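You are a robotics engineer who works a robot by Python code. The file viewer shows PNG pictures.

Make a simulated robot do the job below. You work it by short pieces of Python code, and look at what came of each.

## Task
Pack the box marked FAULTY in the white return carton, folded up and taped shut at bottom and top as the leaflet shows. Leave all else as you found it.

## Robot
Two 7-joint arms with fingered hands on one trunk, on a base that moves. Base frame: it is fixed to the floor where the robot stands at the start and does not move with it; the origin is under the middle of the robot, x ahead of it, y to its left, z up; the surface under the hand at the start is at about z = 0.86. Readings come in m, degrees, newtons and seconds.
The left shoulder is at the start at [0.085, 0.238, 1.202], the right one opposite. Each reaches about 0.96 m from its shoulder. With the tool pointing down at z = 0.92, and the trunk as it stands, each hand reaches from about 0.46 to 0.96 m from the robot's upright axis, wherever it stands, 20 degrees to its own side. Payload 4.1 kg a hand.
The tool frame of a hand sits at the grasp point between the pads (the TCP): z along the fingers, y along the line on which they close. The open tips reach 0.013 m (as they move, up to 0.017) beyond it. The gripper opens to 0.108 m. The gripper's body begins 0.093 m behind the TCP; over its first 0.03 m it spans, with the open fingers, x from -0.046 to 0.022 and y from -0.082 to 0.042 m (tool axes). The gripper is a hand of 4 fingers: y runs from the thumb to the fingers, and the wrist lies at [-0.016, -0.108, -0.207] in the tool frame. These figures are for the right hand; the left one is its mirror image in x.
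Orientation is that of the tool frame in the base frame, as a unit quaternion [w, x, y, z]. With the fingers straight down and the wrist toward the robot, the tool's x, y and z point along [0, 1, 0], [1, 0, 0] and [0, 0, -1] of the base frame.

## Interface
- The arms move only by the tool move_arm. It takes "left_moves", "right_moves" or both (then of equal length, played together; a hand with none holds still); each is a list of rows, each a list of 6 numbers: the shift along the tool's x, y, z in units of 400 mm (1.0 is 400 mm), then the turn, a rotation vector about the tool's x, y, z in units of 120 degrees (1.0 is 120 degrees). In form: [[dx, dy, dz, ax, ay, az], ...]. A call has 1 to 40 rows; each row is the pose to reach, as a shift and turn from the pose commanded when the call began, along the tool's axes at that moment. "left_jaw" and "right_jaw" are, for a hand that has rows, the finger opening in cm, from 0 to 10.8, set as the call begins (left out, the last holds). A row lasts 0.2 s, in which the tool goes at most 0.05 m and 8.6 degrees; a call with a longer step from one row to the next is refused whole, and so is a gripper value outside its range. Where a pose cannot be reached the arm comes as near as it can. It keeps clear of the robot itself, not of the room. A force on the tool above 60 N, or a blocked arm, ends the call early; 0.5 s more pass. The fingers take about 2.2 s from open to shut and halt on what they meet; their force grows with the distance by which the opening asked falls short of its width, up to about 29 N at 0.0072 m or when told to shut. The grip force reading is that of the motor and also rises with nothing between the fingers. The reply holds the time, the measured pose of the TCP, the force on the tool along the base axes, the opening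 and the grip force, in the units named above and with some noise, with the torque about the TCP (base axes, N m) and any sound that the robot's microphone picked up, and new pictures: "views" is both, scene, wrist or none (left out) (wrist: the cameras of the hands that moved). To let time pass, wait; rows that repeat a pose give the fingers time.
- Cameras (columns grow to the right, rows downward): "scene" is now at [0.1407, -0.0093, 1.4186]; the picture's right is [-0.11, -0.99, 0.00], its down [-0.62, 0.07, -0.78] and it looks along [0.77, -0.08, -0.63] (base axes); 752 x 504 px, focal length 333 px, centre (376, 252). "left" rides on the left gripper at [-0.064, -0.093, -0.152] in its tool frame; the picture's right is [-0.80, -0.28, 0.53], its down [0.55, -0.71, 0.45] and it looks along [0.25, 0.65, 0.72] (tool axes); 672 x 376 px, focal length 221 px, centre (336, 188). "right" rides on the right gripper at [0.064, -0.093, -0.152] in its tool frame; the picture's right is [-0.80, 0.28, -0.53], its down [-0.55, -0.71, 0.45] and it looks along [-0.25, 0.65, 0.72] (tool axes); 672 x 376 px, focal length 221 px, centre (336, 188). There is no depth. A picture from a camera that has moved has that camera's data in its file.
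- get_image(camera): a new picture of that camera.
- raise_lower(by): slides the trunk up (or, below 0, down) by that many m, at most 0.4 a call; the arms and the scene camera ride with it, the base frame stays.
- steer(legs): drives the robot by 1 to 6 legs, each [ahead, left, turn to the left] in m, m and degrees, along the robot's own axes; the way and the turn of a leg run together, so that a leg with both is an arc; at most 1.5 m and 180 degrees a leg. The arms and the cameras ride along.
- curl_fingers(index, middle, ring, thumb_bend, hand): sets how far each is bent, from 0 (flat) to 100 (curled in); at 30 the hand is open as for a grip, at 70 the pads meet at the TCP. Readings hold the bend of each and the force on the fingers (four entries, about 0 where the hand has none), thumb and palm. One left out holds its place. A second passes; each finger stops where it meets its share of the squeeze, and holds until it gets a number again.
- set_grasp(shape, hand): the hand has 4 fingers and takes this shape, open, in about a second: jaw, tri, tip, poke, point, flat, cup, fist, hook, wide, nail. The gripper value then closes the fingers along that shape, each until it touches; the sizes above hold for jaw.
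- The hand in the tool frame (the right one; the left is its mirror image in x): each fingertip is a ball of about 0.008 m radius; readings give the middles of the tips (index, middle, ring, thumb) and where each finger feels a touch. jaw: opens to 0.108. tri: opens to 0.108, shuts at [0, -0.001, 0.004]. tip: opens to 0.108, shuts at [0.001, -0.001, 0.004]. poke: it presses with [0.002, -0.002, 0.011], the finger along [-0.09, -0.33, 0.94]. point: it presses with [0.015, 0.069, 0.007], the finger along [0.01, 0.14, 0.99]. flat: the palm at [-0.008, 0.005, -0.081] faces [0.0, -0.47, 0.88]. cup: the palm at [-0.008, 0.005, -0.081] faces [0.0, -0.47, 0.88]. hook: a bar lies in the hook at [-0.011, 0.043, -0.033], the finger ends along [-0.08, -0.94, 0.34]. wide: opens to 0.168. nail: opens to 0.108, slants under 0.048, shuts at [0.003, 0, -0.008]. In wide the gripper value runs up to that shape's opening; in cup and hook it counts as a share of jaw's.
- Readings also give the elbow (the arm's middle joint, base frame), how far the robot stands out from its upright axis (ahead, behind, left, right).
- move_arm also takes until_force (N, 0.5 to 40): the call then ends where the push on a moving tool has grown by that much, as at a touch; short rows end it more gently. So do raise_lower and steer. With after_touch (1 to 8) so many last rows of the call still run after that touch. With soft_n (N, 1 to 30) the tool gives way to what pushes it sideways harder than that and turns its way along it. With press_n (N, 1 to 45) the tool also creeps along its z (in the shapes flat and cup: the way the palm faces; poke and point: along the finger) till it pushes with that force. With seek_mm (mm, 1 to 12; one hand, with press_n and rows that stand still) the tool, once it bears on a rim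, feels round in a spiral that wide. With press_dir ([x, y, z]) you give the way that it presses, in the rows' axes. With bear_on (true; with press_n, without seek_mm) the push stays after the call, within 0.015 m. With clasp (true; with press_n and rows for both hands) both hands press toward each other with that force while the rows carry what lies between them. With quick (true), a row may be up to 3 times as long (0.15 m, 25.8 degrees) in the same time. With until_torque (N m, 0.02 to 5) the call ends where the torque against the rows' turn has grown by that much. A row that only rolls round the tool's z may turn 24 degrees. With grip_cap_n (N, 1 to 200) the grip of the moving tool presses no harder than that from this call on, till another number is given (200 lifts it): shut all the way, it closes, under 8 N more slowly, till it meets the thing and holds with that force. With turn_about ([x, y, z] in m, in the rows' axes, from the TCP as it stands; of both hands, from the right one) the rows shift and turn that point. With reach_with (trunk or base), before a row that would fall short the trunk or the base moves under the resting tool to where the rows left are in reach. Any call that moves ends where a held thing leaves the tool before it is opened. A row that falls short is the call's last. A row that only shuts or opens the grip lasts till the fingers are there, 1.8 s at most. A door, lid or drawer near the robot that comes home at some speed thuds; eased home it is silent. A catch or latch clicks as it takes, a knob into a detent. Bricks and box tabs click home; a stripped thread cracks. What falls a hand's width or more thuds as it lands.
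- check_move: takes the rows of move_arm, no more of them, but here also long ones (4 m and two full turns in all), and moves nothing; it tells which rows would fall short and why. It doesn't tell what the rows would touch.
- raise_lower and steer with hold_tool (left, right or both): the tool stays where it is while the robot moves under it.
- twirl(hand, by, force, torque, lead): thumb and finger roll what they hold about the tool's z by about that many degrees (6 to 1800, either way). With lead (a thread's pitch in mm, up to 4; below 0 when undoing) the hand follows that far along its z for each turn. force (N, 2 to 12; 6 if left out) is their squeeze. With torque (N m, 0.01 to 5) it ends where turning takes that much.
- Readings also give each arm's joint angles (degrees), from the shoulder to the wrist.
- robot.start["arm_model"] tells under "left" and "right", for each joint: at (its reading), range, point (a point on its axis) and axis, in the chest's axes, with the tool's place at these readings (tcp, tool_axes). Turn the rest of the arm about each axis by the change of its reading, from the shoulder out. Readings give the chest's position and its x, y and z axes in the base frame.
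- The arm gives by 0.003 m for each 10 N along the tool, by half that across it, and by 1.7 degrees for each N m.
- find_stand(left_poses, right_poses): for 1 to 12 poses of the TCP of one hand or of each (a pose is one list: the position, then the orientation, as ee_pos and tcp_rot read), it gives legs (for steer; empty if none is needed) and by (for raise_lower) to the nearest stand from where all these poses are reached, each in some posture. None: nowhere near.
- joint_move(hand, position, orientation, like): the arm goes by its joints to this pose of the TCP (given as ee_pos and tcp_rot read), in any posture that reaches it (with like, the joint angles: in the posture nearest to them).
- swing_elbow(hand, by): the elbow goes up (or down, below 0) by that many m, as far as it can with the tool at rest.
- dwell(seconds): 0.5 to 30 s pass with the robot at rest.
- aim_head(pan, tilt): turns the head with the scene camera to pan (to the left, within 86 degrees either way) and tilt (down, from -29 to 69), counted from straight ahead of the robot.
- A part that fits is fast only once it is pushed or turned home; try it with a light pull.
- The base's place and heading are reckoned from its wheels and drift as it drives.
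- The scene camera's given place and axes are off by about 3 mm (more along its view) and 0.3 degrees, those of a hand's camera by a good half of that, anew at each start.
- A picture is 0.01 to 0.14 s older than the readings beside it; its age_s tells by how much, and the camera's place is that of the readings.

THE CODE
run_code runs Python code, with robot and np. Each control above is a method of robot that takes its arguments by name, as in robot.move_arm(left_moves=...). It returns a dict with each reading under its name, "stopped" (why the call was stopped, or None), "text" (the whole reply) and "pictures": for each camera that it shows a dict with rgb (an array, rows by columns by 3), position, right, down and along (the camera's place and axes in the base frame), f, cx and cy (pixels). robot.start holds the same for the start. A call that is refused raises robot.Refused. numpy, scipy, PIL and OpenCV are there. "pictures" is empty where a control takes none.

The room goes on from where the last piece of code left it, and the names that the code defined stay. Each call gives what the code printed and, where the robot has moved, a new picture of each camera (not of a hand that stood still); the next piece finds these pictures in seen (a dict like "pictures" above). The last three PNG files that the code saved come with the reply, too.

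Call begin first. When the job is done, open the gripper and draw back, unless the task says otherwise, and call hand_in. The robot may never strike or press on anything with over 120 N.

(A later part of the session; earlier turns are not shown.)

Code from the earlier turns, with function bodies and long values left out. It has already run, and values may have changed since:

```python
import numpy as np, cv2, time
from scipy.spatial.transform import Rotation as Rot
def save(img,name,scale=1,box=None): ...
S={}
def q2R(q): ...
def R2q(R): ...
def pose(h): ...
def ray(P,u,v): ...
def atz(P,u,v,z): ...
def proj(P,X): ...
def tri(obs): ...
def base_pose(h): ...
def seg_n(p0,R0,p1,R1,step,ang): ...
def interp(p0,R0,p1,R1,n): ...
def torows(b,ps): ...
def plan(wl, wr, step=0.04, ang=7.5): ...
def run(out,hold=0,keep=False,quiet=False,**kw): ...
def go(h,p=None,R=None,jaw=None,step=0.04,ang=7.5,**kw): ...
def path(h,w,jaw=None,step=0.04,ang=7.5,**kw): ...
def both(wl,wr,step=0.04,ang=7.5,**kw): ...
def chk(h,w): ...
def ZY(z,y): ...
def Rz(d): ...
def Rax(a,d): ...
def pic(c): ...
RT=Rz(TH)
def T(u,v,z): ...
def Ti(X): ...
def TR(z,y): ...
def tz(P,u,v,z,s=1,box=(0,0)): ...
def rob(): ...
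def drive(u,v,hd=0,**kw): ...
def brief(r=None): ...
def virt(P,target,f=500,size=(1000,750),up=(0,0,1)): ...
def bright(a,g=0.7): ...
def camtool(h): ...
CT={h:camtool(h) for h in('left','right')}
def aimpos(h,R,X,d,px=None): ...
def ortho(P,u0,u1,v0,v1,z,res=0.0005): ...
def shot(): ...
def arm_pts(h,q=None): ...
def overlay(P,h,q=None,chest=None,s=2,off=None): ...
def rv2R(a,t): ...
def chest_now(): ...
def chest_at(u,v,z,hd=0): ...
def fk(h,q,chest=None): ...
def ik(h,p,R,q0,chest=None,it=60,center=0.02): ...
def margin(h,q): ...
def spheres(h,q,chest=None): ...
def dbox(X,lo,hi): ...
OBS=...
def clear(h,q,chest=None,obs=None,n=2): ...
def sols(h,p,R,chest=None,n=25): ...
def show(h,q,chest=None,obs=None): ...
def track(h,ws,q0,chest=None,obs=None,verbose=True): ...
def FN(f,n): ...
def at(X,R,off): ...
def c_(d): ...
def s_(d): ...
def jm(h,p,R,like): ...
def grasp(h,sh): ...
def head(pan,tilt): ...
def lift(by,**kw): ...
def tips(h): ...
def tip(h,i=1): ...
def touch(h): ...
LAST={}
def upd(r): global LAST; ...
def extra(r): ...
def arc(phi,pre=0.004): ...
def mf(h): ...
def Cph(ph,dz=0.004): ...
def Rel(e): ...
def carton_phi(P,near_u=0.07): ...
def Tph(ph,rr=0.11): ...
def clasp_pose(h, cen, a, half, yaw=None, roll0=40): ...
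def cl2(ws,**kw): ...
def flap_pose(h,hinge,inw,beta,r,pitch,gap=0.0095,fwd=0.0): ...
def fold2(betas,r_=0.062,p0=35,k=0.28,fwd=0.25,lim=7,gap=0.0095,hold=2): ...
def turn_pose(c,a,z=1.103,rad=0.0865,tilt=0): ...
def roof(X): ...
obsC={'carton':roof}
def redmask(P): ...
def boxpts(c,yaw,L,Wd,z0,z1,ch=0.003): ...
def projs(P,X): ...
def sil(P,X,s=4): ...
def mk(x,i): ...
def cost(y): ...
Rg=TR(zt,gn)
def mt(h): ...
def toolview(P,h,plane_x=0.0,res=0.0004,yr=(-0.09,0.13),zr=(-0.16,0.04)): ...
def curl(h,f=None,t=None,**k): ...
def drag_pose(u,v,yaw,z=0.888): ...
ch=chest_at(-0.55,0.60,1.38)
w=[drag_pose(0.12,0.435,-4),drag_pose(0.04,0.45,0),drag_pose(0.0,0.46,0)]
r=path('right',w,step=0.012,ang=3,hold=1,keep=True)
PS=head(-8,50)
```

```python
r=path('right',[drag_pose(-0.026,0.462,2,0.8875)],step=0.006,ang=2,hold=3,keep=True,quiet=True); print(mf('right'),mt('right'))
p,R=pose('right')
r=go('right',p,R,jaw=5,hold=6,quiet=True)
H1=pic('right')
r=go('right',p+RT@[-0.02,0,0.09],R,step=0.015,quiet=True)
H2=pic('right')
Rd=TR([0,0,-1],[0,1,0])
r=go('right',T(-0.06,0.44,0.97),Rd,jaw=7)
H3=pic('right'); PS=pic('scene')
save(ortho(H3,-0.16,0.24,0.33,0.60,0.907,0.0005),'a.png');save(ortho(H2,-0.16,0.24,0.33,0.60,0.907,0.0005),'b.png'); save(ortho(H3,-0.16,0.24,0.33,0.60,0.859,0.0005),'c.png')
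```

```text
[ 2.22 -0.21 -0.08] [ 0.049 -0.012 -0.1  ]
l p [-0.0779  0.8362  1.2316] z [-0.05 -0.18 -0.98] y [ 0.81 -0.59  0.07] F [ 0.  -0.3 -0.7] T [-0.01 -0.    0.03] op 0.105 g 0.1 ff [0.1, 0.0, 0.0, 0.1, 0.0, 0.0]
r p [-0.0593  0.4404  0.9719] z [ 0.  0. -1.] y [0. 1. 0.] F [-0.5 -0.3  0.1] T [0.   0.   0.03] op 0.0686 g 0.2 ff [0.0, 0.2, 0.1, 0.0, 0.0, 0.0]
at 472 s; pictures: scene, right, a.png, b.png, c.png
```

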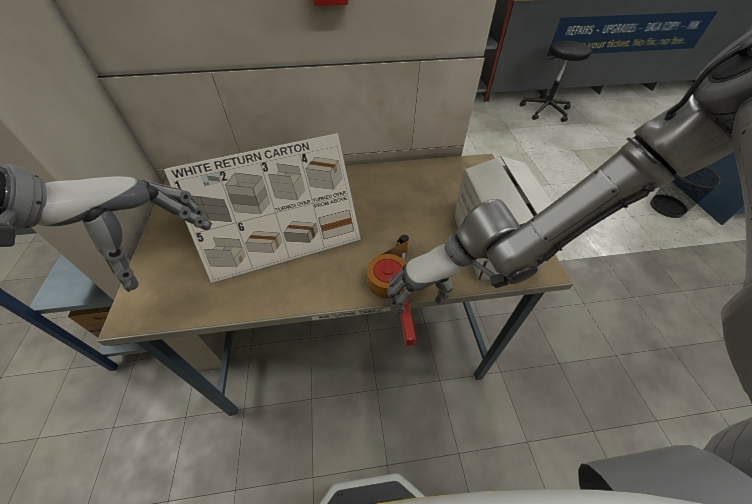

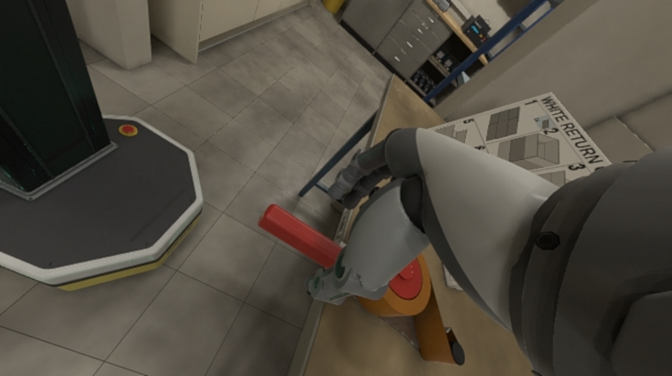

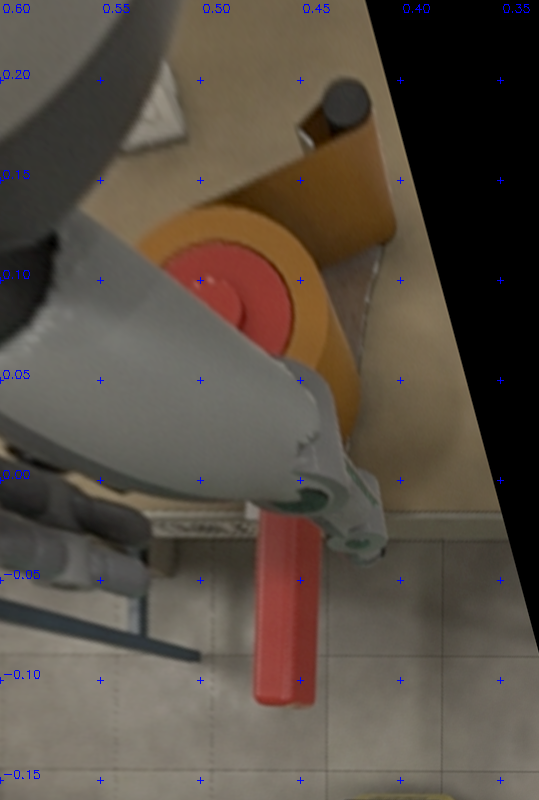

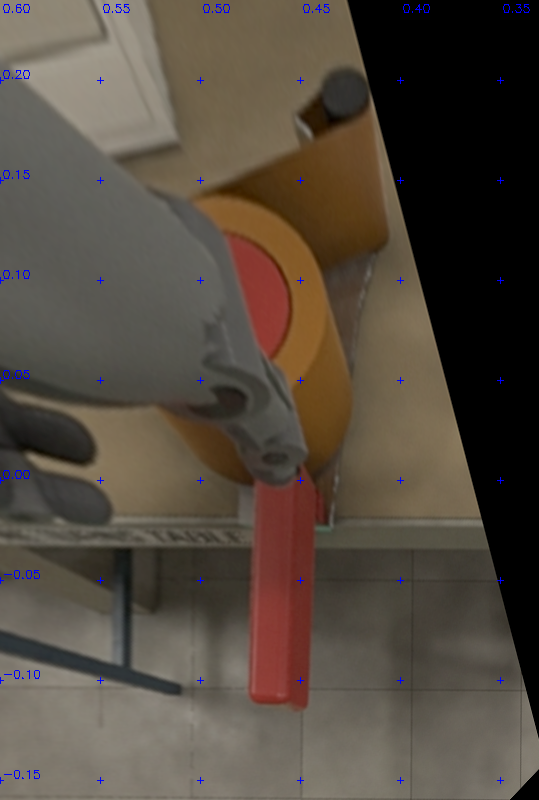

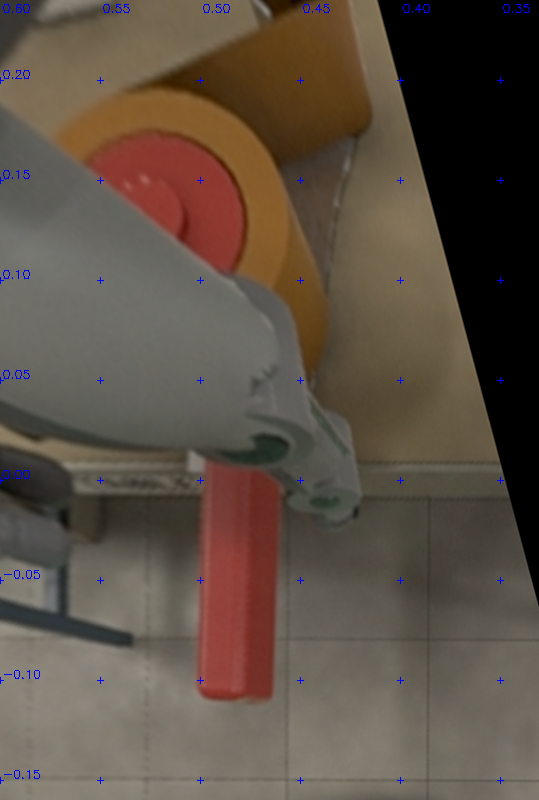

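```python
print(S['right_joint angles'],Ti(S['right_elbow']))
Rd=Rz(-1.8)@TR([0,0,-1],[0,1,0]); tp=np.array([-0.045,0.4525,0.8275])
r=go('right',T(tp[0],tp[1],0.93),Rd,jaw=9,step=0.02,quiet=True)
r=go('right',T(tp[0],tp[1],0.85),Rd,step=0.008,until_force=3,quiet=True); print(r['stopped'])
r=go('right',T(*tp),Rd,step=0.003,until_force=2)
print(S['right_joint angles'],clear('right',S['right_joint angles'],obs=obsC,n=3))
PS=pic('scene'); save(toolview(PS,'right',0.02),'a.png',1.5); A=pic('left'); save(virt(A,T(-0.02,0.46,0.88),1100,(800,600)),'b.png')
```

```text
[89.8, 56.1, -135.3, 118.4, 49.9, 3.2, 13.2] [-0.1459  0.1479  1.4515]
None
l p [-0.0782  0.8358  1.2319] z [-0.05 -0.18 -0.98] y [ 0.81 -0.59  0.07] F [ 0.9 -0.8  0.1] T [-0.01 -0.01 -0.01] op 0.105 g 0.1 ff [0.0, 0.1, 0.0, 0.1, 0.1, 0.0]
r p [-0.0443  0.4514  0.8264] z [ 0. -0. -1.] y [ 0.03  1.   -0.  ] F [0.2 0.6 1.1] T [-0.   -0.04  0.03] op 0.0906 g 0.0 ff [0.0, 0.0, 0.0, 0.0, 0.1, 0.7]
[69.8, 45.2, -126.7, 97.9, 48.5, 4.2, 10.0] [(0.037, 'palm', 'table'), (0.064, 'wrist', 'carton'), (0.262, 'palm', 'leaflet')]
at 479 s; pictures: scene, right, a.png, b.png
```

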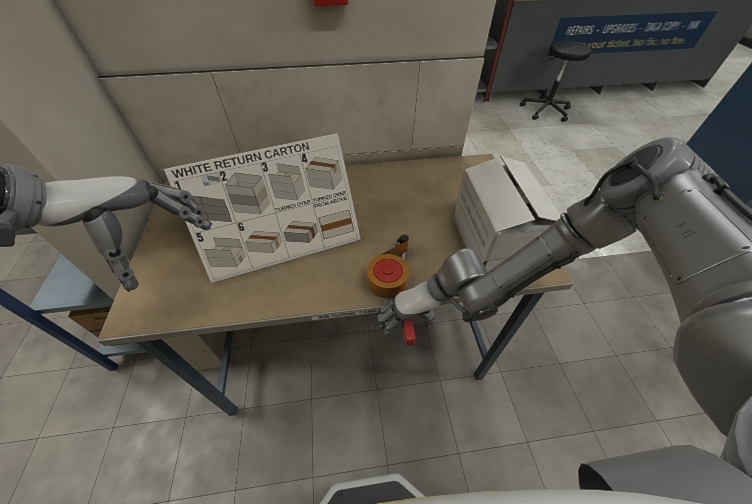

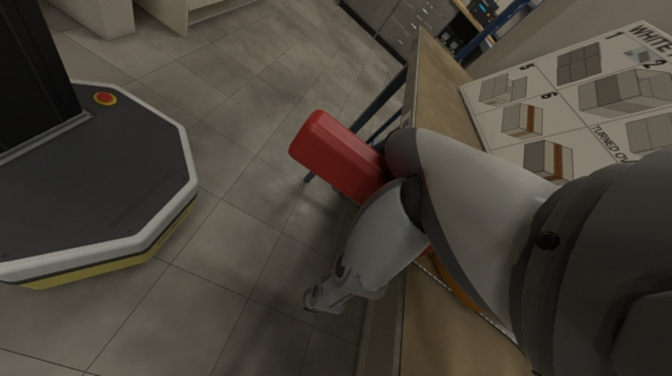

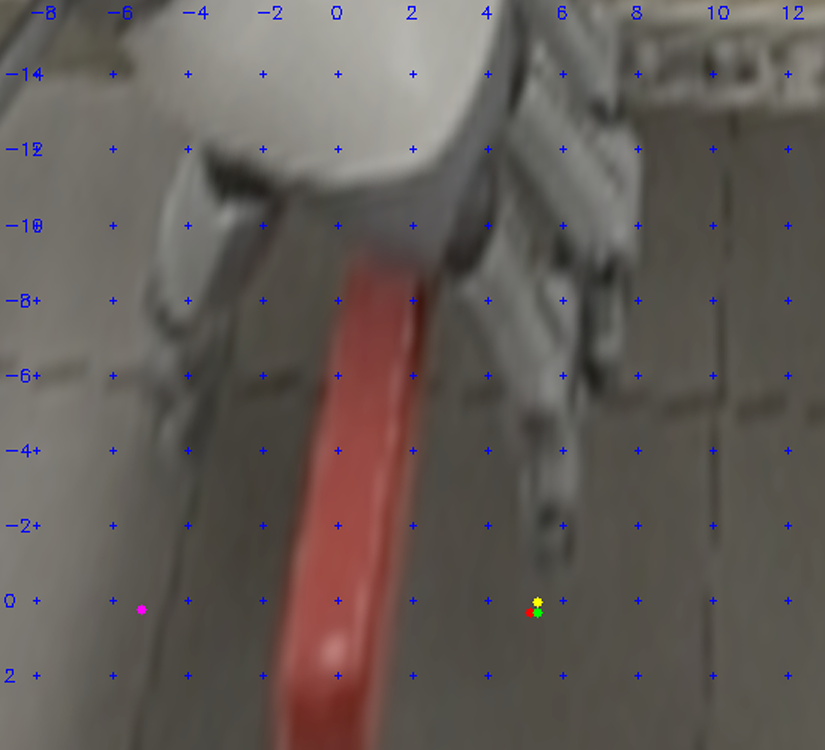

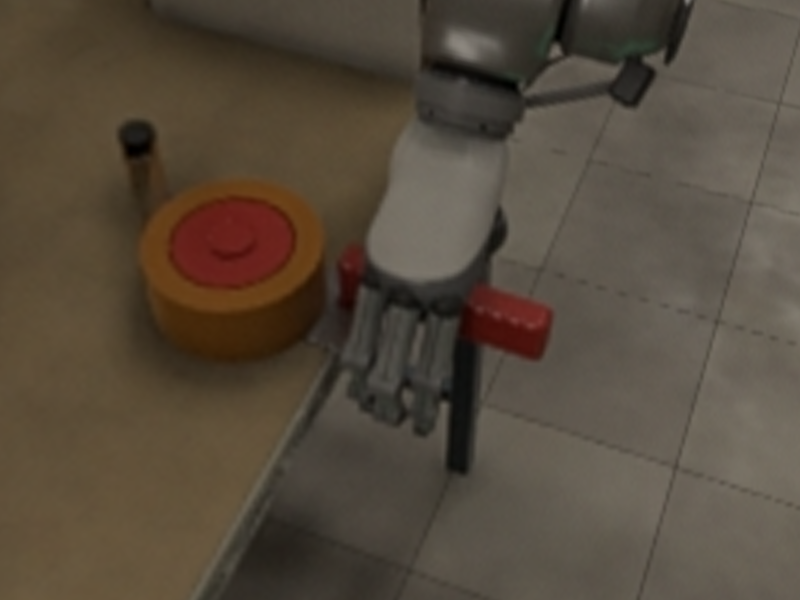

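```python
for f in(65,80,90,100):
    r=curl('right',f); r=upd(robot.dwell(seconds=1.0)); print(f,S['right_bend'],S['right_finger forces'],mf('right'),mt('right'),LAST.get('right_touch'),S['right_fingertips'][:3])
    if np.linalg.norm(mf('right'))>10: break
A=pic('left'); save(virt(A,T(-0.02,0.46,0.88),1100,(800,600)),'b.png')
```

```text
65 [65.0, 64.0, 65.0, 38.0] [0.0, 0.0, 0.0, 0.1, 0.0, 0.4] [-0.26  0.08  0.45] [ 0.025 -0.033  0.03 ] None [[0.0081, 0.0142, 0.0041], [-0.0106, 0.0152, 0.0051], [-0.0286, 0.0153, -0.0002]]
80 [81.0, 80.0, 80.0, 43.0] [1.1, 0.0, 0.1, 0.0, 0.0, 0.0] [-0.48  0.64 -0.36] [-0.001 -0.022  0.02 ] [[0.0091, 0.014, -0.0457], None, None, None] [[0.0048, -0.0166, -0.0144], [-0.0111, -0.0102, -0.0162], [-0.0267, -0.0131, -0.0209]]
90 [81.0, 90.0, 89.0, 14.0] [0.1, 0.1, 1.0, 0.0, 0.1, 0.1] [ 0.12 -0.2  -0.38] [-0.011  0.05   0.06 ] [None, None, [-0.0315, 0.0161, -0.0444], None] [[0.0043, -0.0149, -0.0158], [-0.0102, -0.0152, -0.0423], [-0.0265, -0.0204, -0.0441]]
100 [87.0, 97.0, 93.0, 14.0] [0.0, 7.5, 4.3, 0.0, 0.0, 8.7] [0.29 0.33 1.1 ] [0.147 0.063 0.01 ] [None, [-0.009, -0.0101, -0.0491], [-0.0308, 0.0123, -0.0464], None] [[0.0039, -0.0193, -0.0334], [-0.0094, -0.019, -0.0567], [-0.025, -0.024, -0.0535]]
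at 488 s; pictures: scene, right, b.png
```

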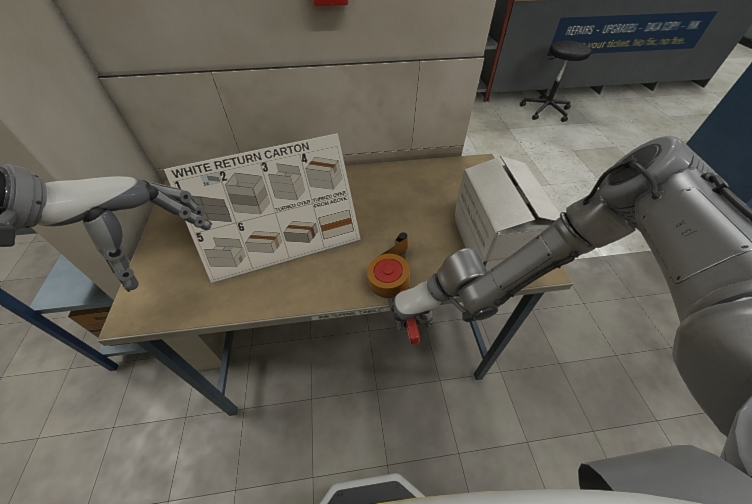

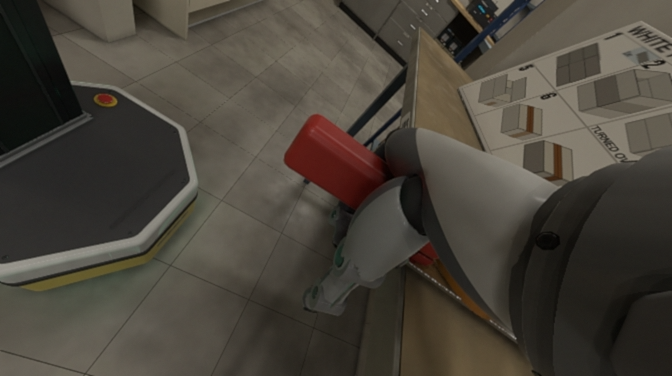

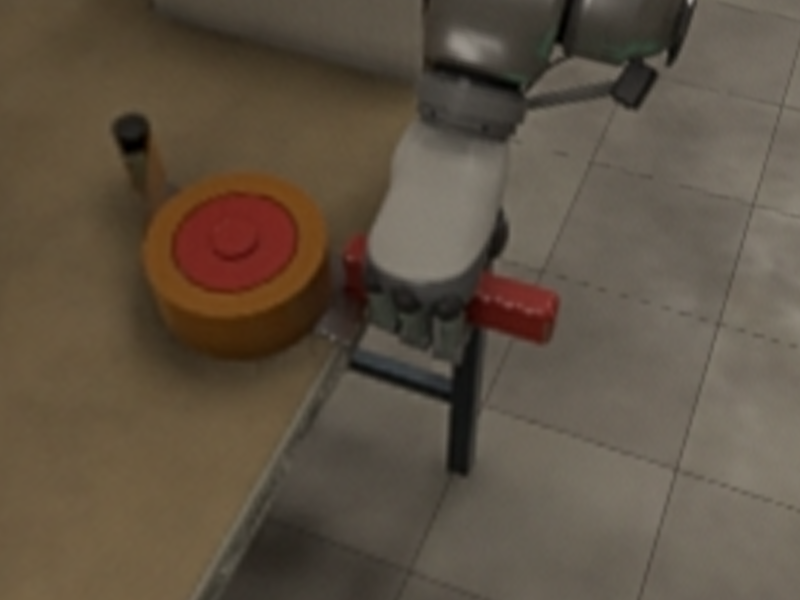

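```python
def st(h='right'): print(S[h+'_bend'],S[h+'_finger forces'],'F',mf(h),'T',mt(h),LAST.get(h+'_touch'))
r=upd(robot.dwell(seconds=2)); st()
for k in range(3):
    r=curl('right',100); r=upd(robot.dwell(seconds=1.5)); st()
print(S['right_fingertips'])
A=pic('left'); save(virt(A,T(-0.02,0.46,0.88),1100,(800,600)),'b.png')
```

```text
[87.0, 98.0, 93.0, 14.0] [0.0, 7.1, 4.9, 0.1, 0.1, 5.9] F [-0.73 -0.33  0.84] T [0.052 0.055 0.06 ] [None, [-0.0087, -0.0103, -0.0492], [-0.0305, 0.0111, -0.047], None]
[91.0, 96.0, 93.0, 14.0] [6.0, 19.0, 12.6, 0.0, 0.1, 3.6] F [-0.3   0.42  0.1 ] T [-0.02   0.046  0.04 ] [[0.01, 0.018, -0.046], [-0.0097, -0.0052, -0.0461], [-0.0315, 0.0157, -0.0452], None]
[94.0, 99.0, 95.0, 14.0] [4.6, 13.1, 14.2, 0.0, 0.0, 12.2] F [0.04 0.29 1.47] T [0.188 0.146 0.01 ] [[0.0049, -0.0064, -0.0485], [-0.0113, -0.0067, -0.0488], [-0.0308, 0.0148, -0.0469], None]
[94.0, 97.0, 95.0, 15.0] [12.5, 23.9, 23.8, 0.0, 0.0, 12.6] F [-1.33 -1.52 -0.2 ] T [ 0.114  0.114 -0.11 ] [[0.0117, 0.0176, -0.0473], [-0.0097, -0.0047, -0.0475], [-0.0312, 0.0158, -0.0467], None]
[[0.0051, -0.0133, -0.0526], [-0.0102, -0.0123, -0.0574], [-0.0263, -0.0151, -0.0592], [-0.0061, -0.0522, 0.0026]]
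at 497 s; pictures: scene, right, b.png
```

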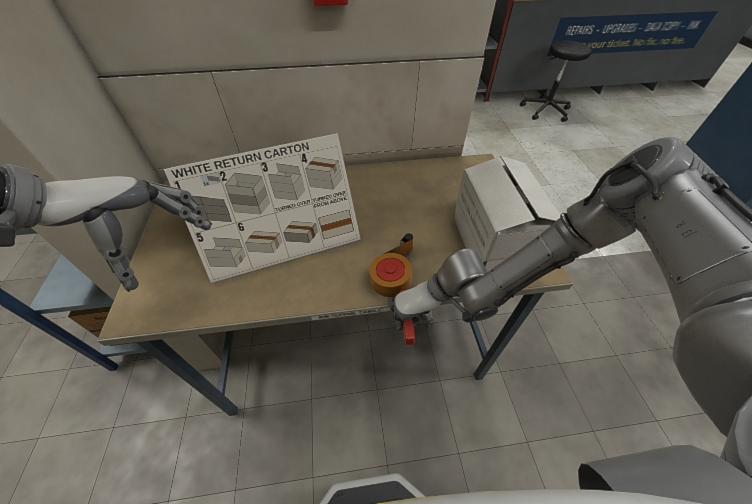

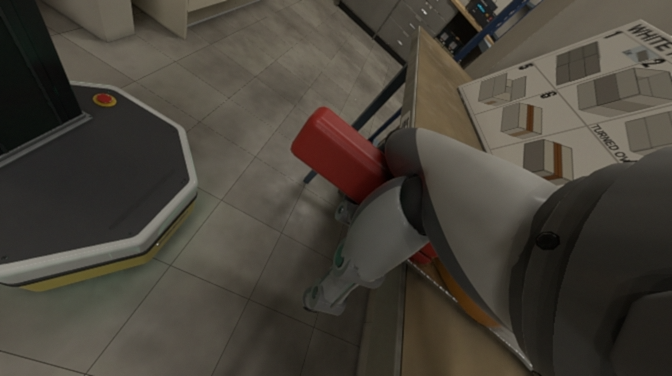

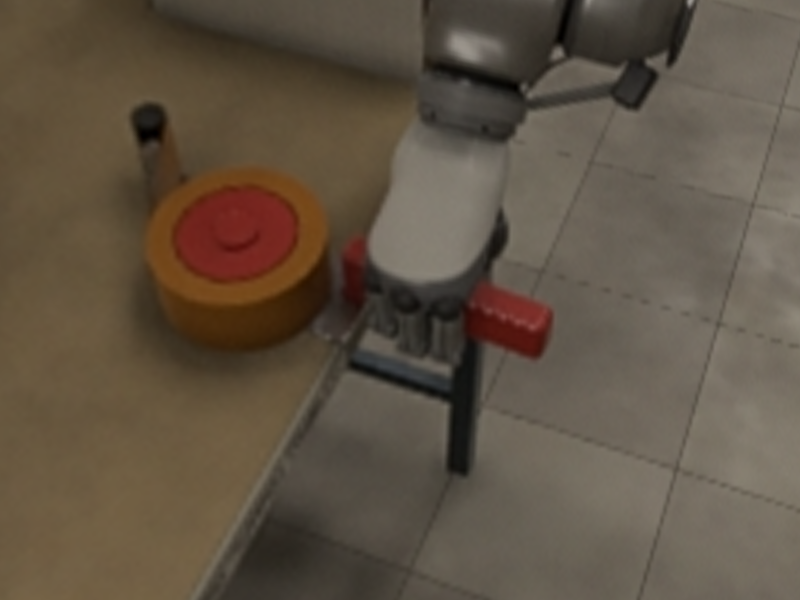

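```python
r=curl('right',100); r=upd(robot.dwell(seconds=1.5)); st()
p,R=pose('right'); HA=pic('right')
for dz in(0.006,0.015,0.03):
    r=go('right',p+RT@[-0.002,0,dz],R,step=0.004,hold=3,keep=True,quiet=True); print(dz,r['stopped']); st()
r=upd(robot.dwell(seconds=4)); st()
HB=pic('right'); save(np.hstack([bright(HA['rgb'])[60:,250:570],bright(HB['rgb'])[60:,250:570]]),'a.png',2.2)
A=pic('left'); save(virt(A,T(-0.02,0.46,0.90),1100,(800,600)),'b.png')
```

```text
[95.0, 99.0, 96.0, 15.0] [18.2, 23.0, 33.4, 0.0, 0.1, 20.6] F [ 0.12 -0.06  0.74] T [ 0.153  0.175 -0.02 ] [[0.0063, -0.0043, -0.0492], [-0.011, -0.0053, -0.0489], [-0.0308, 0.016, -0.047], None]
0.006 None
[95.0, 99.0, 96.0, 15.0] [17.0, 23.7, 35.2, 0.1, 0.0, 19.1] F [ 0.17  0.11 -3.97] T [-0.105  0.445  0.03 ] [[0.0064, -0.0053, -0.0488], [-0.0106, -0.0046, -0.0487], [-0.0312, 0.0155, -0.0476], None]
0.015 None
[95.0, 99.0, 96.0, 15.0] [17.0, 23.7, 35.5, 0.1, 0.0, 19.1] F [ 0.11 -0.41 -4.01] T [-0.108  0.454  0.02 ] [[0.0059, -0.0047, -0.0486], [-0.011, -0.0052, -0.0486], [-0.0302, 0.0161, -0.0474], None]
0.03 None
[95.0, 99.0, 96.0, 15.0] [17.2, 23.7, 35.5, 0.0, 0.1, 19.1] F [-0.27 -0.16 -3.68] T [-0.098  0.48  -0.06 ] [[0.0059, -0.0048, -0.0489], [-0.0102, -0.005, -0.049], [-0.0307, 0.0162, -0.0473], None]
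[95.0, 99.0, 96.0, 15.0] [17.2, 23.6, 35.5, 0.0, 0.1, 19.1] F [ 0.14 -0.05 -4.03] T [-0.118  0.45   0.02 ] [[0.0068, -0.0047, -0.0486], [-0.0102, -0.0056, -0.0493], [-0.0304, 0.0157, -0.0469], None]
at 507 s; pictures: scene, right, a.png, b.png
```

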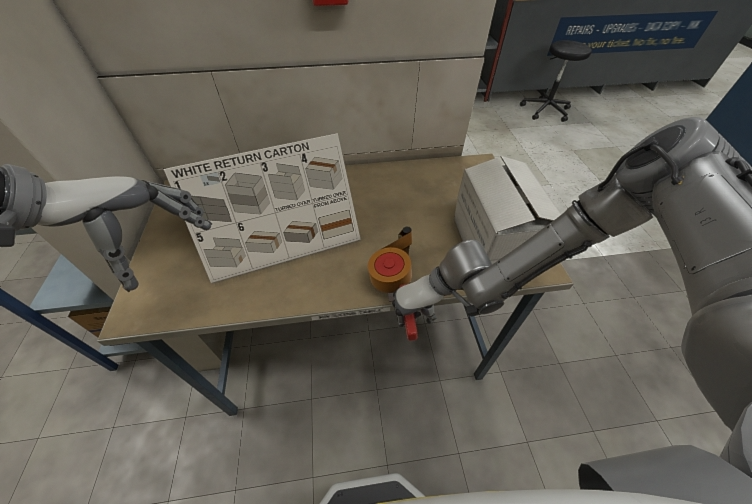

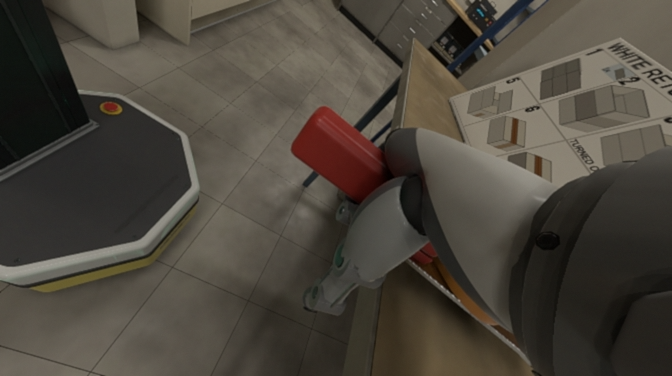

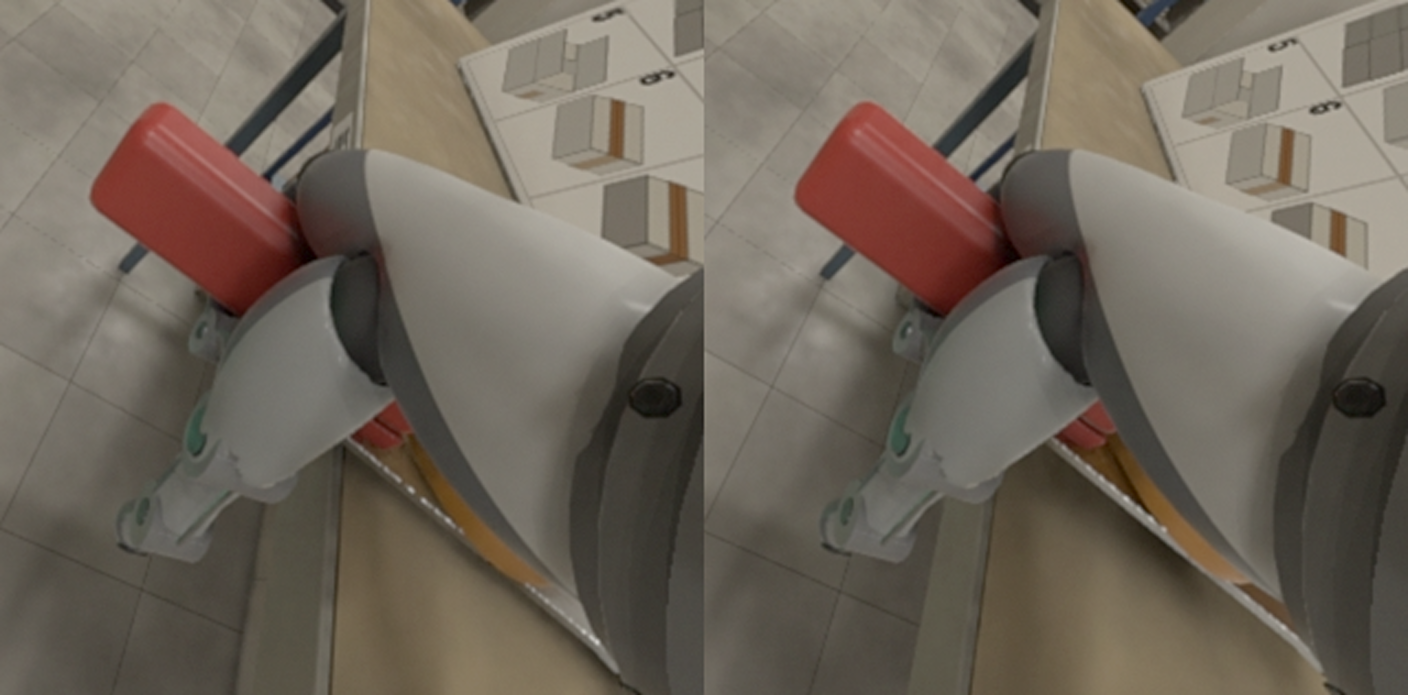

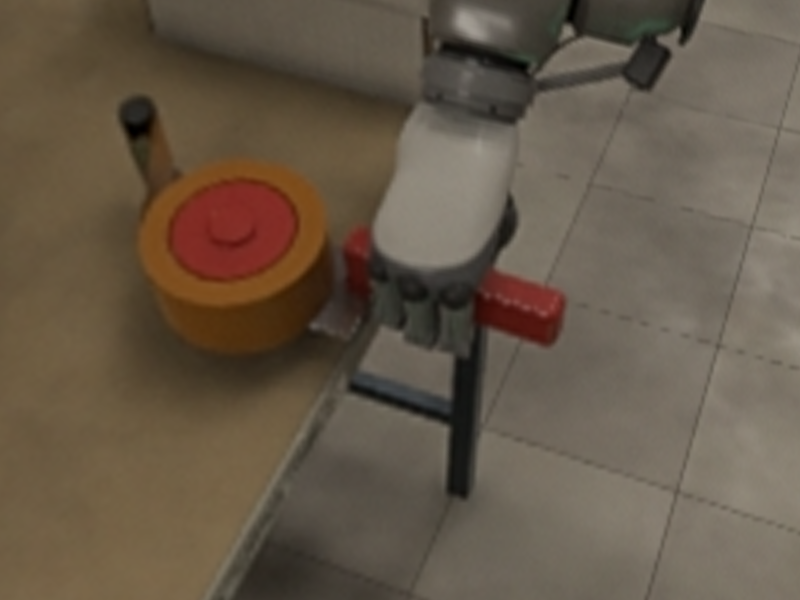

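```python
def intool(P,h='right'):
    p,R=pose(h); Q=dict(P); Q['position']=R.T@(np.array(P['position'])-p)
    for k in('right','down','along'): Q[k]=R.T@np.array(P[k])
    return Q
GO=np.array([-0.2225,-0.0255,-0.064]); GR=np.array([[-1,0,0],[0,1,0],[0,0,-1.]]).T   # gun origin and axes (a,n,o) in the tool frame
def gun_pose(X,a,n):
    a=np.array(a,float);a/=np.linalg.norm(a);n=np.array(n,float);n-=a*(a@n);n/=np.linalg.norm(n)
    R=RT@np.column_stack([a,n,np.cross(a,n)])@GR.T
    return T(*X)-R@GO,R
r=go('left',T(-0.12,0.98,1.20),TR([0,0,-1],[1,-0.6,0]),quiet=True)
r=go('right',pose('right')[0]+RT@[-0.03,0,0.12],quiet=True)
print(S['right_joint angles'],Ti(S['right_elbow']))
r=upd(robot.swing_elbow(hand='right',by=-0.25)); print(r['text'][-200:]); print(S['right_joint angles'],Ti(S['right_elbow']))
w1=gun_pose([0.02,0.62,1.30],[0.3,1,0.2],[-0.7,0,-0.7]); 
w1=gun_pose([0.0,0.64,1.30],[0.2,1,0.2],[0.7,0,0.7]);
for w_ in[gun_pose([0.10,0.55,1.28],[1,0.5,0.6],[-0.3,1,0]),gun_pose([0.05,0.60,1.25],[0.6,0.6,-0.2],[0,0,1]),gun_pose([0.10,0.5,1.15],[0.5,0,-0.8],[0.8,0,0.5])]:
    track('right',[w_],S['right_joint angles'],obs=obsC)
```

```text
[84.6, 59.0, -128.0, 122.2, 47.6, -4.3, 14.6] [-0.1596  0.1254  1.434 ]
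tands out: [0.534, 0.289, 0.679, 0.592]
chest position: [0.1831, 0.4819, 1.3865]
chest axes: [[0.9171, -0.3986, -0.0029], [0.3986, 0.9171, -0.0008], [0.003, -0.0004, 1.0]]
head pan, tilt: [-8.1, 50.0]
[28.5, 52.7, -47.2, 124.4, 73.2, -62.5, -28.3] [-0.2965  0.0833  1.1843]
r [-0.057  0.494  1.117] [ 39.  57. -45. 138.  73. -62. -47.] m 6 err 0.0 elb [-0.25  0.08  1.25] (0.165, 'wrist', 'carton')
r [-0.144  0.496  1.326] [ 23.  20.   1. 108. 156. -82. -31.] m 8 err 0.0 elb [-0.29  0.24  1.07] (0.111, 'wrist', 'carton')
r [0.004 0.564 1.352] [ 21.  29. -20. 132.  57. -23.  57.] m 12 err 0.0 elb [-0.31  0.19  1.08] (0.136, 'wrist', 'carton')
at 512 s; pictures: scene, right, left
```

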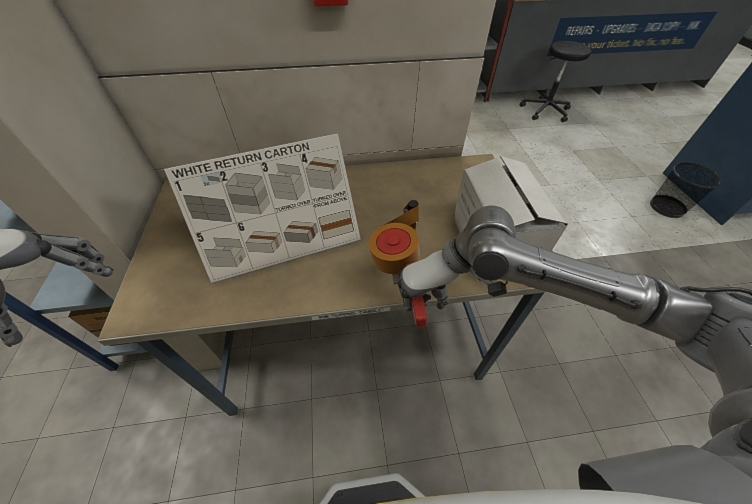

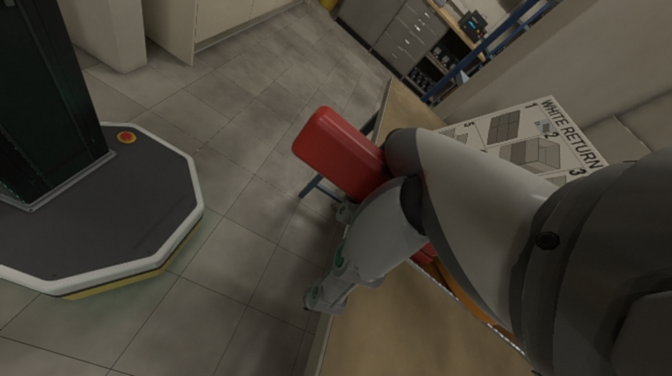

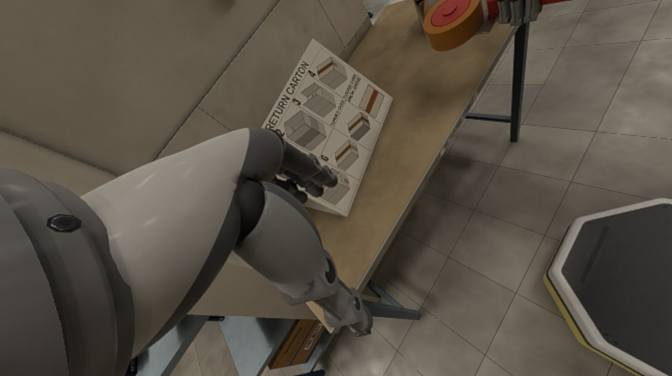

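```python
def hand_pts(h,p,R):
    m=1 if h=='right' else -1
    return [p+R@np.array([m*x,y,z]) for x,y,z in[(-0.01,0.062,0.004),(-0.007,-0.061,0.002),(-0.01,0.055,-0.04),(-0.007,-0.045,-0.05)]]
def look_cands(h,X,dirs,dist,obs=None,px=None,top=4):
    if px is None: px=(190,200) if h=='right' else (482,200)
    c,M=CT[h]; dr=M@np.array([(px[0]-336)/221,(px[1]-188)/221,1]); dr/=np.linalg.norm(dr)
    d=RT@np.array(dirs,float); d/=np.linalg.norm(d)
    R0=Rot.align_vectors([d],[dr])[0].as_matrix(); out=[]
    for ang in range(0,360,20):
        R=Rax(d,ang)@R0; p=T(*X)-d*dist-R@c
        q,e=ik(h,p,R,S[h+'_joint angles'])
        if e>1e-3: continue
        cl=clear(h,q,None,obs)[0]
        fc=min(f(Ti(x))-0.02 for x in hand_pts(h,p,R) for f in {**OBS,**(obs or {})}.values())
        out.append((min(cl[0],fc,0.06)*400+min(margin(h,q).min(),25)-0.08*np.abs(q-S[h+'_joint angles']).max(),ang,p,R,q,cl,fc))
    out.sort(key=lambda t:-t[0])
    for o in out[:top]: print(o[1],Ti(o[2]).round(2),o[4].round(0),margin(h,o[4]).min().round(0),o[5],round(o[6],3))
    return [(o[2],o[3]) for o in out[:top]]
def gun_now():
    p,R=pose('right'); return Ti(p+R@GO),RT.T@R@GR
def gun_obs():
    o,Q=gun_now(); sp=[(Ti(c),r_) for c,r_,_ in spheres('right',S['right_joint angles'])]
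    def f(X):
        x=Q.T@(X-o); return min(dbox(x,[-0.16,-0.012,-0.035],[-0.045,0.115,0.035]),dbox(x,[-0.3,-0.015,-0.035],[0.015,0.045,0.03]),min(np.linalg.norm(X-c)-r_ for c,r_ in sp))
    return {'gun':f}
r=go('right',*gun_pose([0.04,0.60,1.15],[0.7,0.7,0],[-0.7,0.7,0]))
o,Q=gun_now(); print(o,S['right_joint angles'])
c1=look_cands('left',o-0.02*Q[:,0],[0.0,-0.1,-1],0.17,{**obsC,**gun_obs()})
c2=look_cands('left',o,[0.2,-1,-0.35],0.17,{**obsC,**gun_obs()})
```

```text
l p [-0.1215  0.9805  1.1997] z [ 0. -0. -1.] y [ 0.86 -0.52  0.  ] F [0.3 0.7 0.4] T [0.03 0.03 0.02] op 0.105 g 0.1 ff [0.0, 0.0, 0.0, 0.0, 0.0, 0.0]
r p [-0.1362  0.4613  1.0854] z [ 0.01 -0.01 -1.  ] y [-0.71  0.71 -0.01] F [ 0.   0.7 -4.1] T [-0.44  0.2  -0.03] op 0.0562 g 43.9 ff [16.9, 20.8, 33.0, 0.0, 0.0, 17.8]
  touch r [[-0.138, 0.454, 1.136], [-0.126, 0.466, 1.134], [-0.127, 0.496, 1.135], None]
[0.0385 0.6016 1.1492] [45.8, 53.9, -46.2, 130.1, 104.9, -84.4, -57.1]
140 [0.09 0.51 1.17] [ 98.  28. -98.  69. -54.  51. 102.] 49.0 (0.062, 'palm', 'gun') 0.06
120 [0.11 0.54 1.17] [ 100.   29. -104.   69.  -54.   46.  120.] 43.0 (0.09, 'palm', 'gun') 0.052
100 [0.13 0.57 1.16] [ 105.   31. -113.   70.  -53.   41.  140.] 32.0 (0.084, 'palm', 'gun') 0.049
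160 [0.06 0.49 1.17] [ 97.  27. -96.  71. -52.  56.  85.] 50.0 (0.029, 'palm', 'gun') 0.047
280 [0.13 0.64 1.12] [ 41.  44. -53.  83. -43.  19. 129.] 43.0 (0.099, 'palm', 'gun') 0.06
300 [0.14 0.63 1.15] [ 39.  39. -42.  82. -49.  27. 113.] 59.0 (0.095, 'palm', 'gun') 0.068
320 [0.13 0.62 1.19] [ 38.  34. -34.  82. -55.  36.  98.] 57.0 (0.09, 'palm', 'gun') 0.074
40 [0.02 0.58 1.25] [ 102.   53. -118.   99. -130.  -47.  141.] 29.0 (0.066, 'palm', 'gun') 0.057
at 514 s; pictures: scene, right
```

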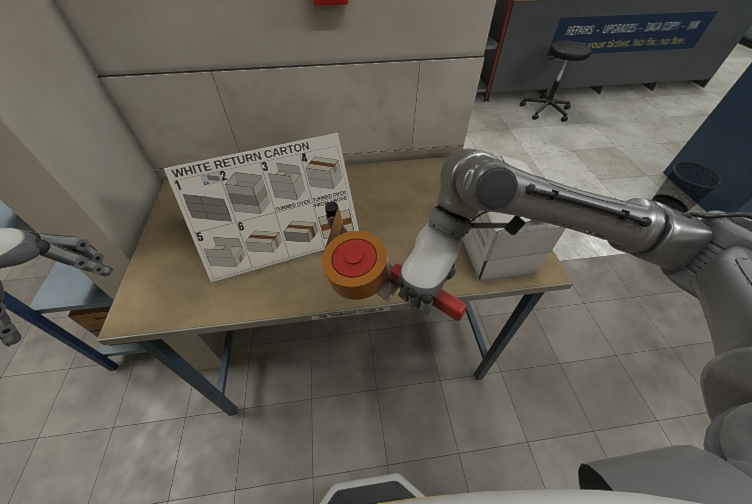

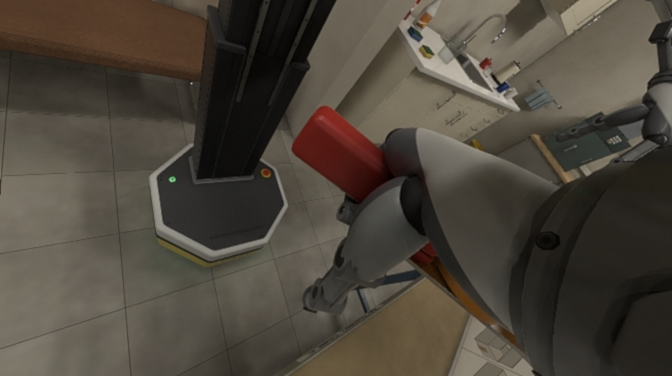

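```python
_sph=spheres
def spheres(h,q,chest=None):
    out=_sph(h,q,chest)
    if not (h=='right' and HOLDING):
        p,R=fk(h,q,chest)[:2]
        for t in S[h+'_fingertips']: out.append((p+R@np.array(t),0.012,'tip'))
        out.append((p+R@(np.array(S[h+'_fingertips'][1])+[0,0.05,-0.085])/2,0.025,'finger'))
    return out
HOLDING=True
ob={**obsC,**gun_obs()}
pa,Ra=c2[2]; pb,Rb=c1[1]
w=[(pa+RT@[0,0.12,0.05],Ra),(pa,Ra)]
q=track('left',w,S['left_joint angles'],obs=ob)
w2=[(pa+RT@[0.02,0,0.08],Ra),(pb+RT@[0.02,0,0.09],Rb),(pb,Rb)]
q=track('left',w2,q,obs=ob)
```

```text
l [0.135 0.741 1.238] [ 52.  64. -65.  94.   8.  30.  58.] m 12 err 0.0 elb [-0.23  1.13  1.31] (0.142, 'tip', 'gun')
l [0.135 0.621 1.188] [ 51.  49. -65.  94.   6.  17.  53.] m 49 err 0.0 elb [-0.19  1.07  1.25] (0.082, 'tip', 'gun')
l [0.155 0.621 1.268] [ 60.  53. -68.  94.   8.  17.  60.] m 50 err 0.0 elb [-0.17  1.07  1.31] (0.087, 'tip', 'gun')
l [0.134 0.535 1.257] [ 118.   27. -126.   68.  -19.   45.  102.] m 21 err 0.0 elb [-0.11  0.82  1.58] (0.105, 'finger', 'gun')
l [0.114 0.535 1.167] [ 109.   27. -121.   72.  -33.   37.  110.] m 23 err 0.0 elb [-0.09  0.84  1.53] (0.06, 'tip', 'gun')
at 514 s; pictures: none, as the robot has not moved
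```

```python
OB=[]
PS=pic('scene'); OB.append(intool(PS))
r=path('left',w,quiet=True); N1=pic('left'); OB.append(intool(N1)); print(S['left_joint angles'])
V1=virt(N1,T(*(o-0.02*Q[:,0])),900,(900,700)); save(bright(V1['rgb']),'a.png')
r=path('left',w2,quiet=True); N2=pic('left'); OB.append(intool(N2)); print(S['left_joint angles'])
V2=virt(N2,T(*(o-0.04*Q[:,0]+0.02*Q[:,1])),800,(1000,900),up=RT@Q[:,1]); save(bright(V2['rgb']),'b.png')
```

```text
[51.7, 50.4, -66.2, 96.0, 10.3, 15.7, 49.7]
[114.5, 25.7, -131.1, 76.5, -16.4, 30.9, 99.8]
at 522 s; pictures: scene, left, a.png, b.png
```

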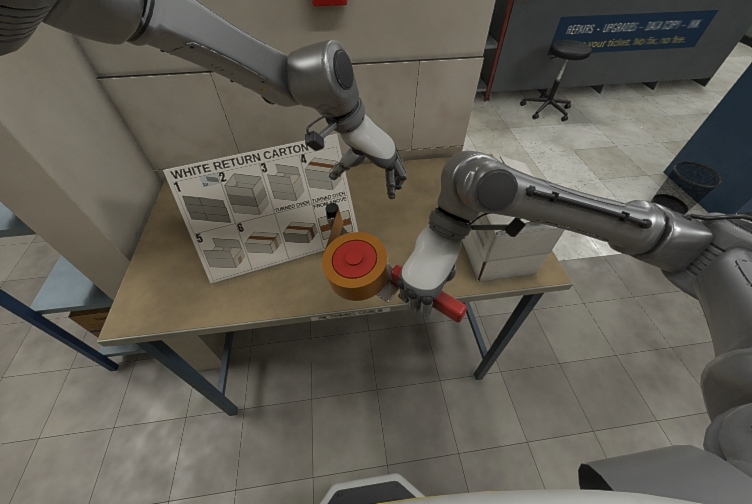

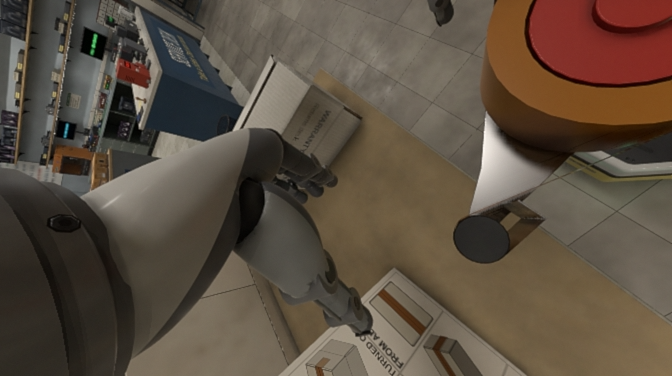

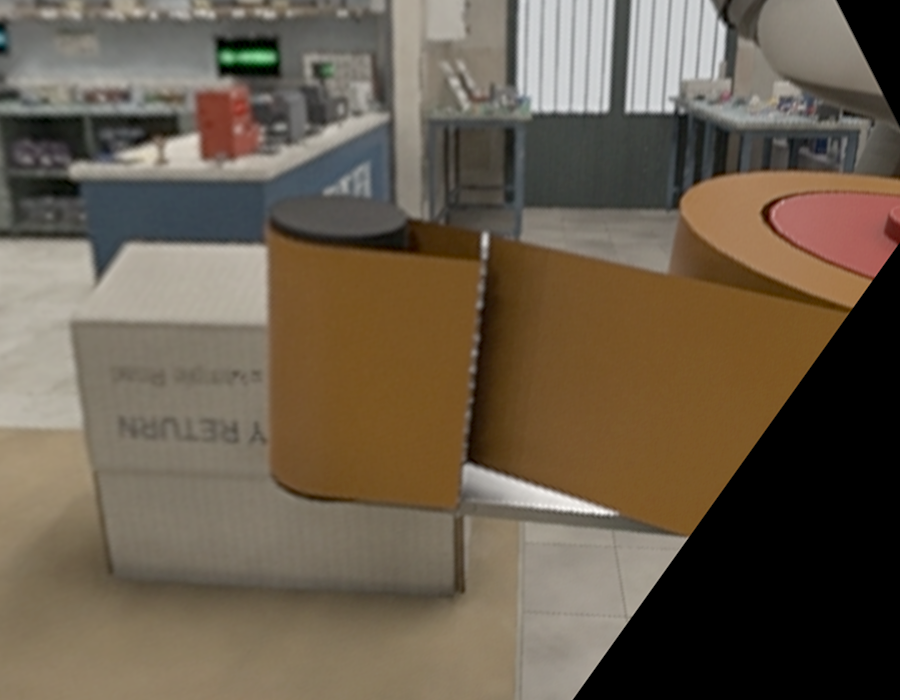

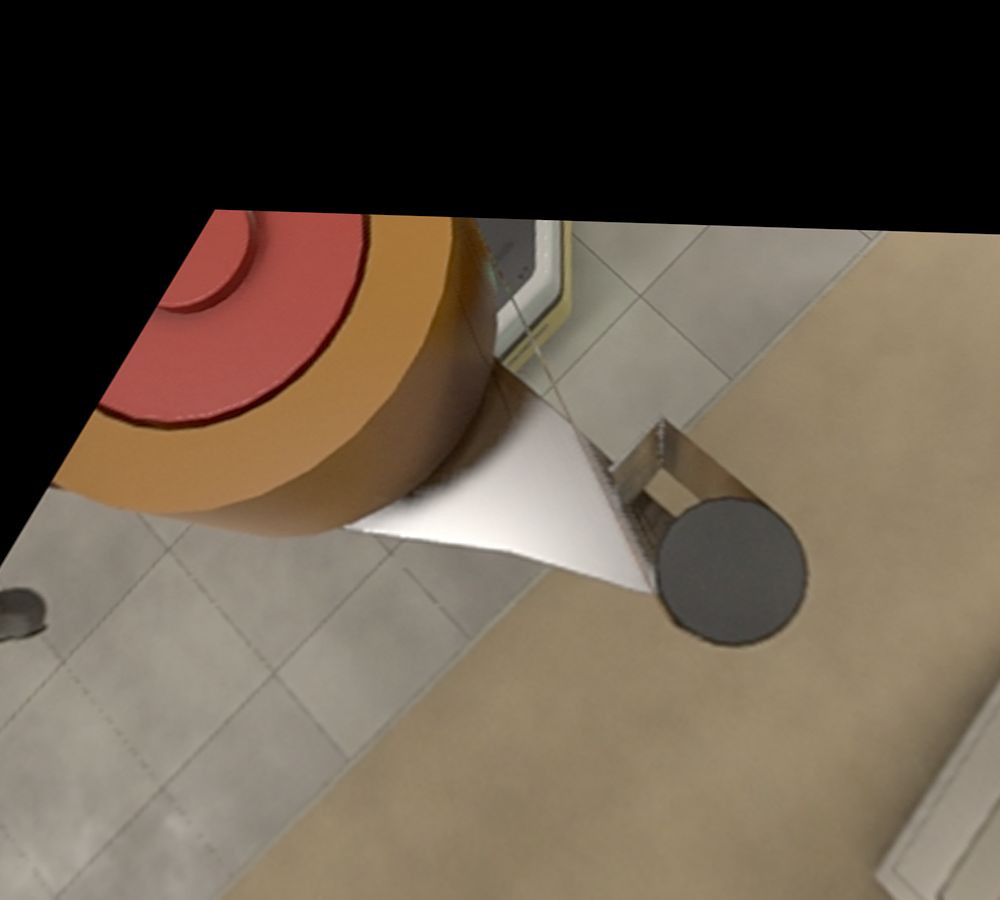

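```python
for t in(60,80,100):
    r=curl('right',t=t); r=upd(robot.dwell(seconds=1.2)); st(); print(S['right_fingertips'][3])
OB=[]
N2=pic('left'); OB.append(intool(N2))
pb2=pb+RT@[-0.03,0.0,0.10]
r=go('left',pb2,Rb,quiet=True); N3=pic('left'); OB.append(intool(N3))
r=path('left',[(pa+RT@[0.02,0,0.08],Ra),(pa+RT@[-0.02,0.05,0.0],Ra)],quiet=True); N1=pic('left'); OB.append(intool(N1))
PS=pic('scene'); OB.append(intool(PS))
def gun_wire(GO,GR):
    th=np.linspace(0,2*np.pi,49); L=[]
    def circ(a,n,r_,o): return np.c_[a+r_*np.cos(th),n+r_*np.sin(th),np.full_like(th,o)]
    L+=[circ(0,0,0.012,0.026),circ(0,0,0.012,-0.025),circ(GM[0],GM[1],GM[2],0.024),circ(GM[0],GM[1],GM[2],-0.024),circ(GM[0],GM[1],0.036,0.025)]
    L.append(np.array([[-0.010,0.0235,0.025],[-0.010,0.0235,-0.025]]))
    for o_ in(0.0165,-0.0165): L.append(np.array([[-0.1635,0.021,o_],[-0.2895,0.021,o_],[-0.2895,0.041,o_],[-0.1635,0.041,o_],[-0.1635,0.021,o_]]))
    return [GO+l@GR.T for l in L]
GM=[-0.1026,0.058,0.053]
def gun_views(OB,GO,GR,f=(500,700,700,1300)):
    out=[];Vs=[]
    for P,ff in zip(OB,f):
        V=virt(P,GO+GR@[-0.06,0.03,0],ff,(760,620),up=GR@[0,0.7,0.7]); Vs.append(V); im=bright(V['rgb'])
        for l in gun_wire(GO,GR): cv2.polylines(im,[(projs(V,l)+0.5).round().astype(np.int32)],False,(0,255,0),1)
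        out.append(im)
    save(np.vstack([np.hstack(out[:2]),np.hstack(out[2:4])]),'a.png'); return Vs
Vs=gun_views(OB,GO,GR)
```

```text
[96.0, 98.0, 96.0, 18.0] [18.1, 28.0, 35.5, 0.1, 0.0, 16.4] F [-0.03  0.28 -3.95] T [-0.439  0.236  0.   ] [[0.0115, 0.0195, -0.0547], [-0.0113, -0.0039, -0.0483], [-0.0313, 0.0179, -0.0507], None]
[-0.0035, -0.037, 0.0051]
[96.0, 98.0, 96.0, 77.0] [50.4, 26.3, 35.5, 0.1, 0.1, 17.9] F [ 0.13 -0.01 -3.94] T [-0.407  0.238  0.02 ] [[0.0049, -0.0087, -0.0517], [-0.0119, -0.003, -0.0485], [-0.0308, 0.0183, -0.0492], None]
[0.0008, -0.0065, 0.0028]
[96.0, 99.0, 96.0, 80.0] [75.7, 26.8, 35.2, 0.0, 0.0, 24.5] F [-0.07 -0.01 -4.1 ] T [-0.417  0.234  0.01 ] [[0.006, -0.007, -0.0517], [-0.0127, -0.0025, -0.0486], [-0.0308, 0.0177, -0.0485], None]
[0.0066, 0.0138, -0.0117]
at 534 s; pictures: scene, right, left, a.png
```

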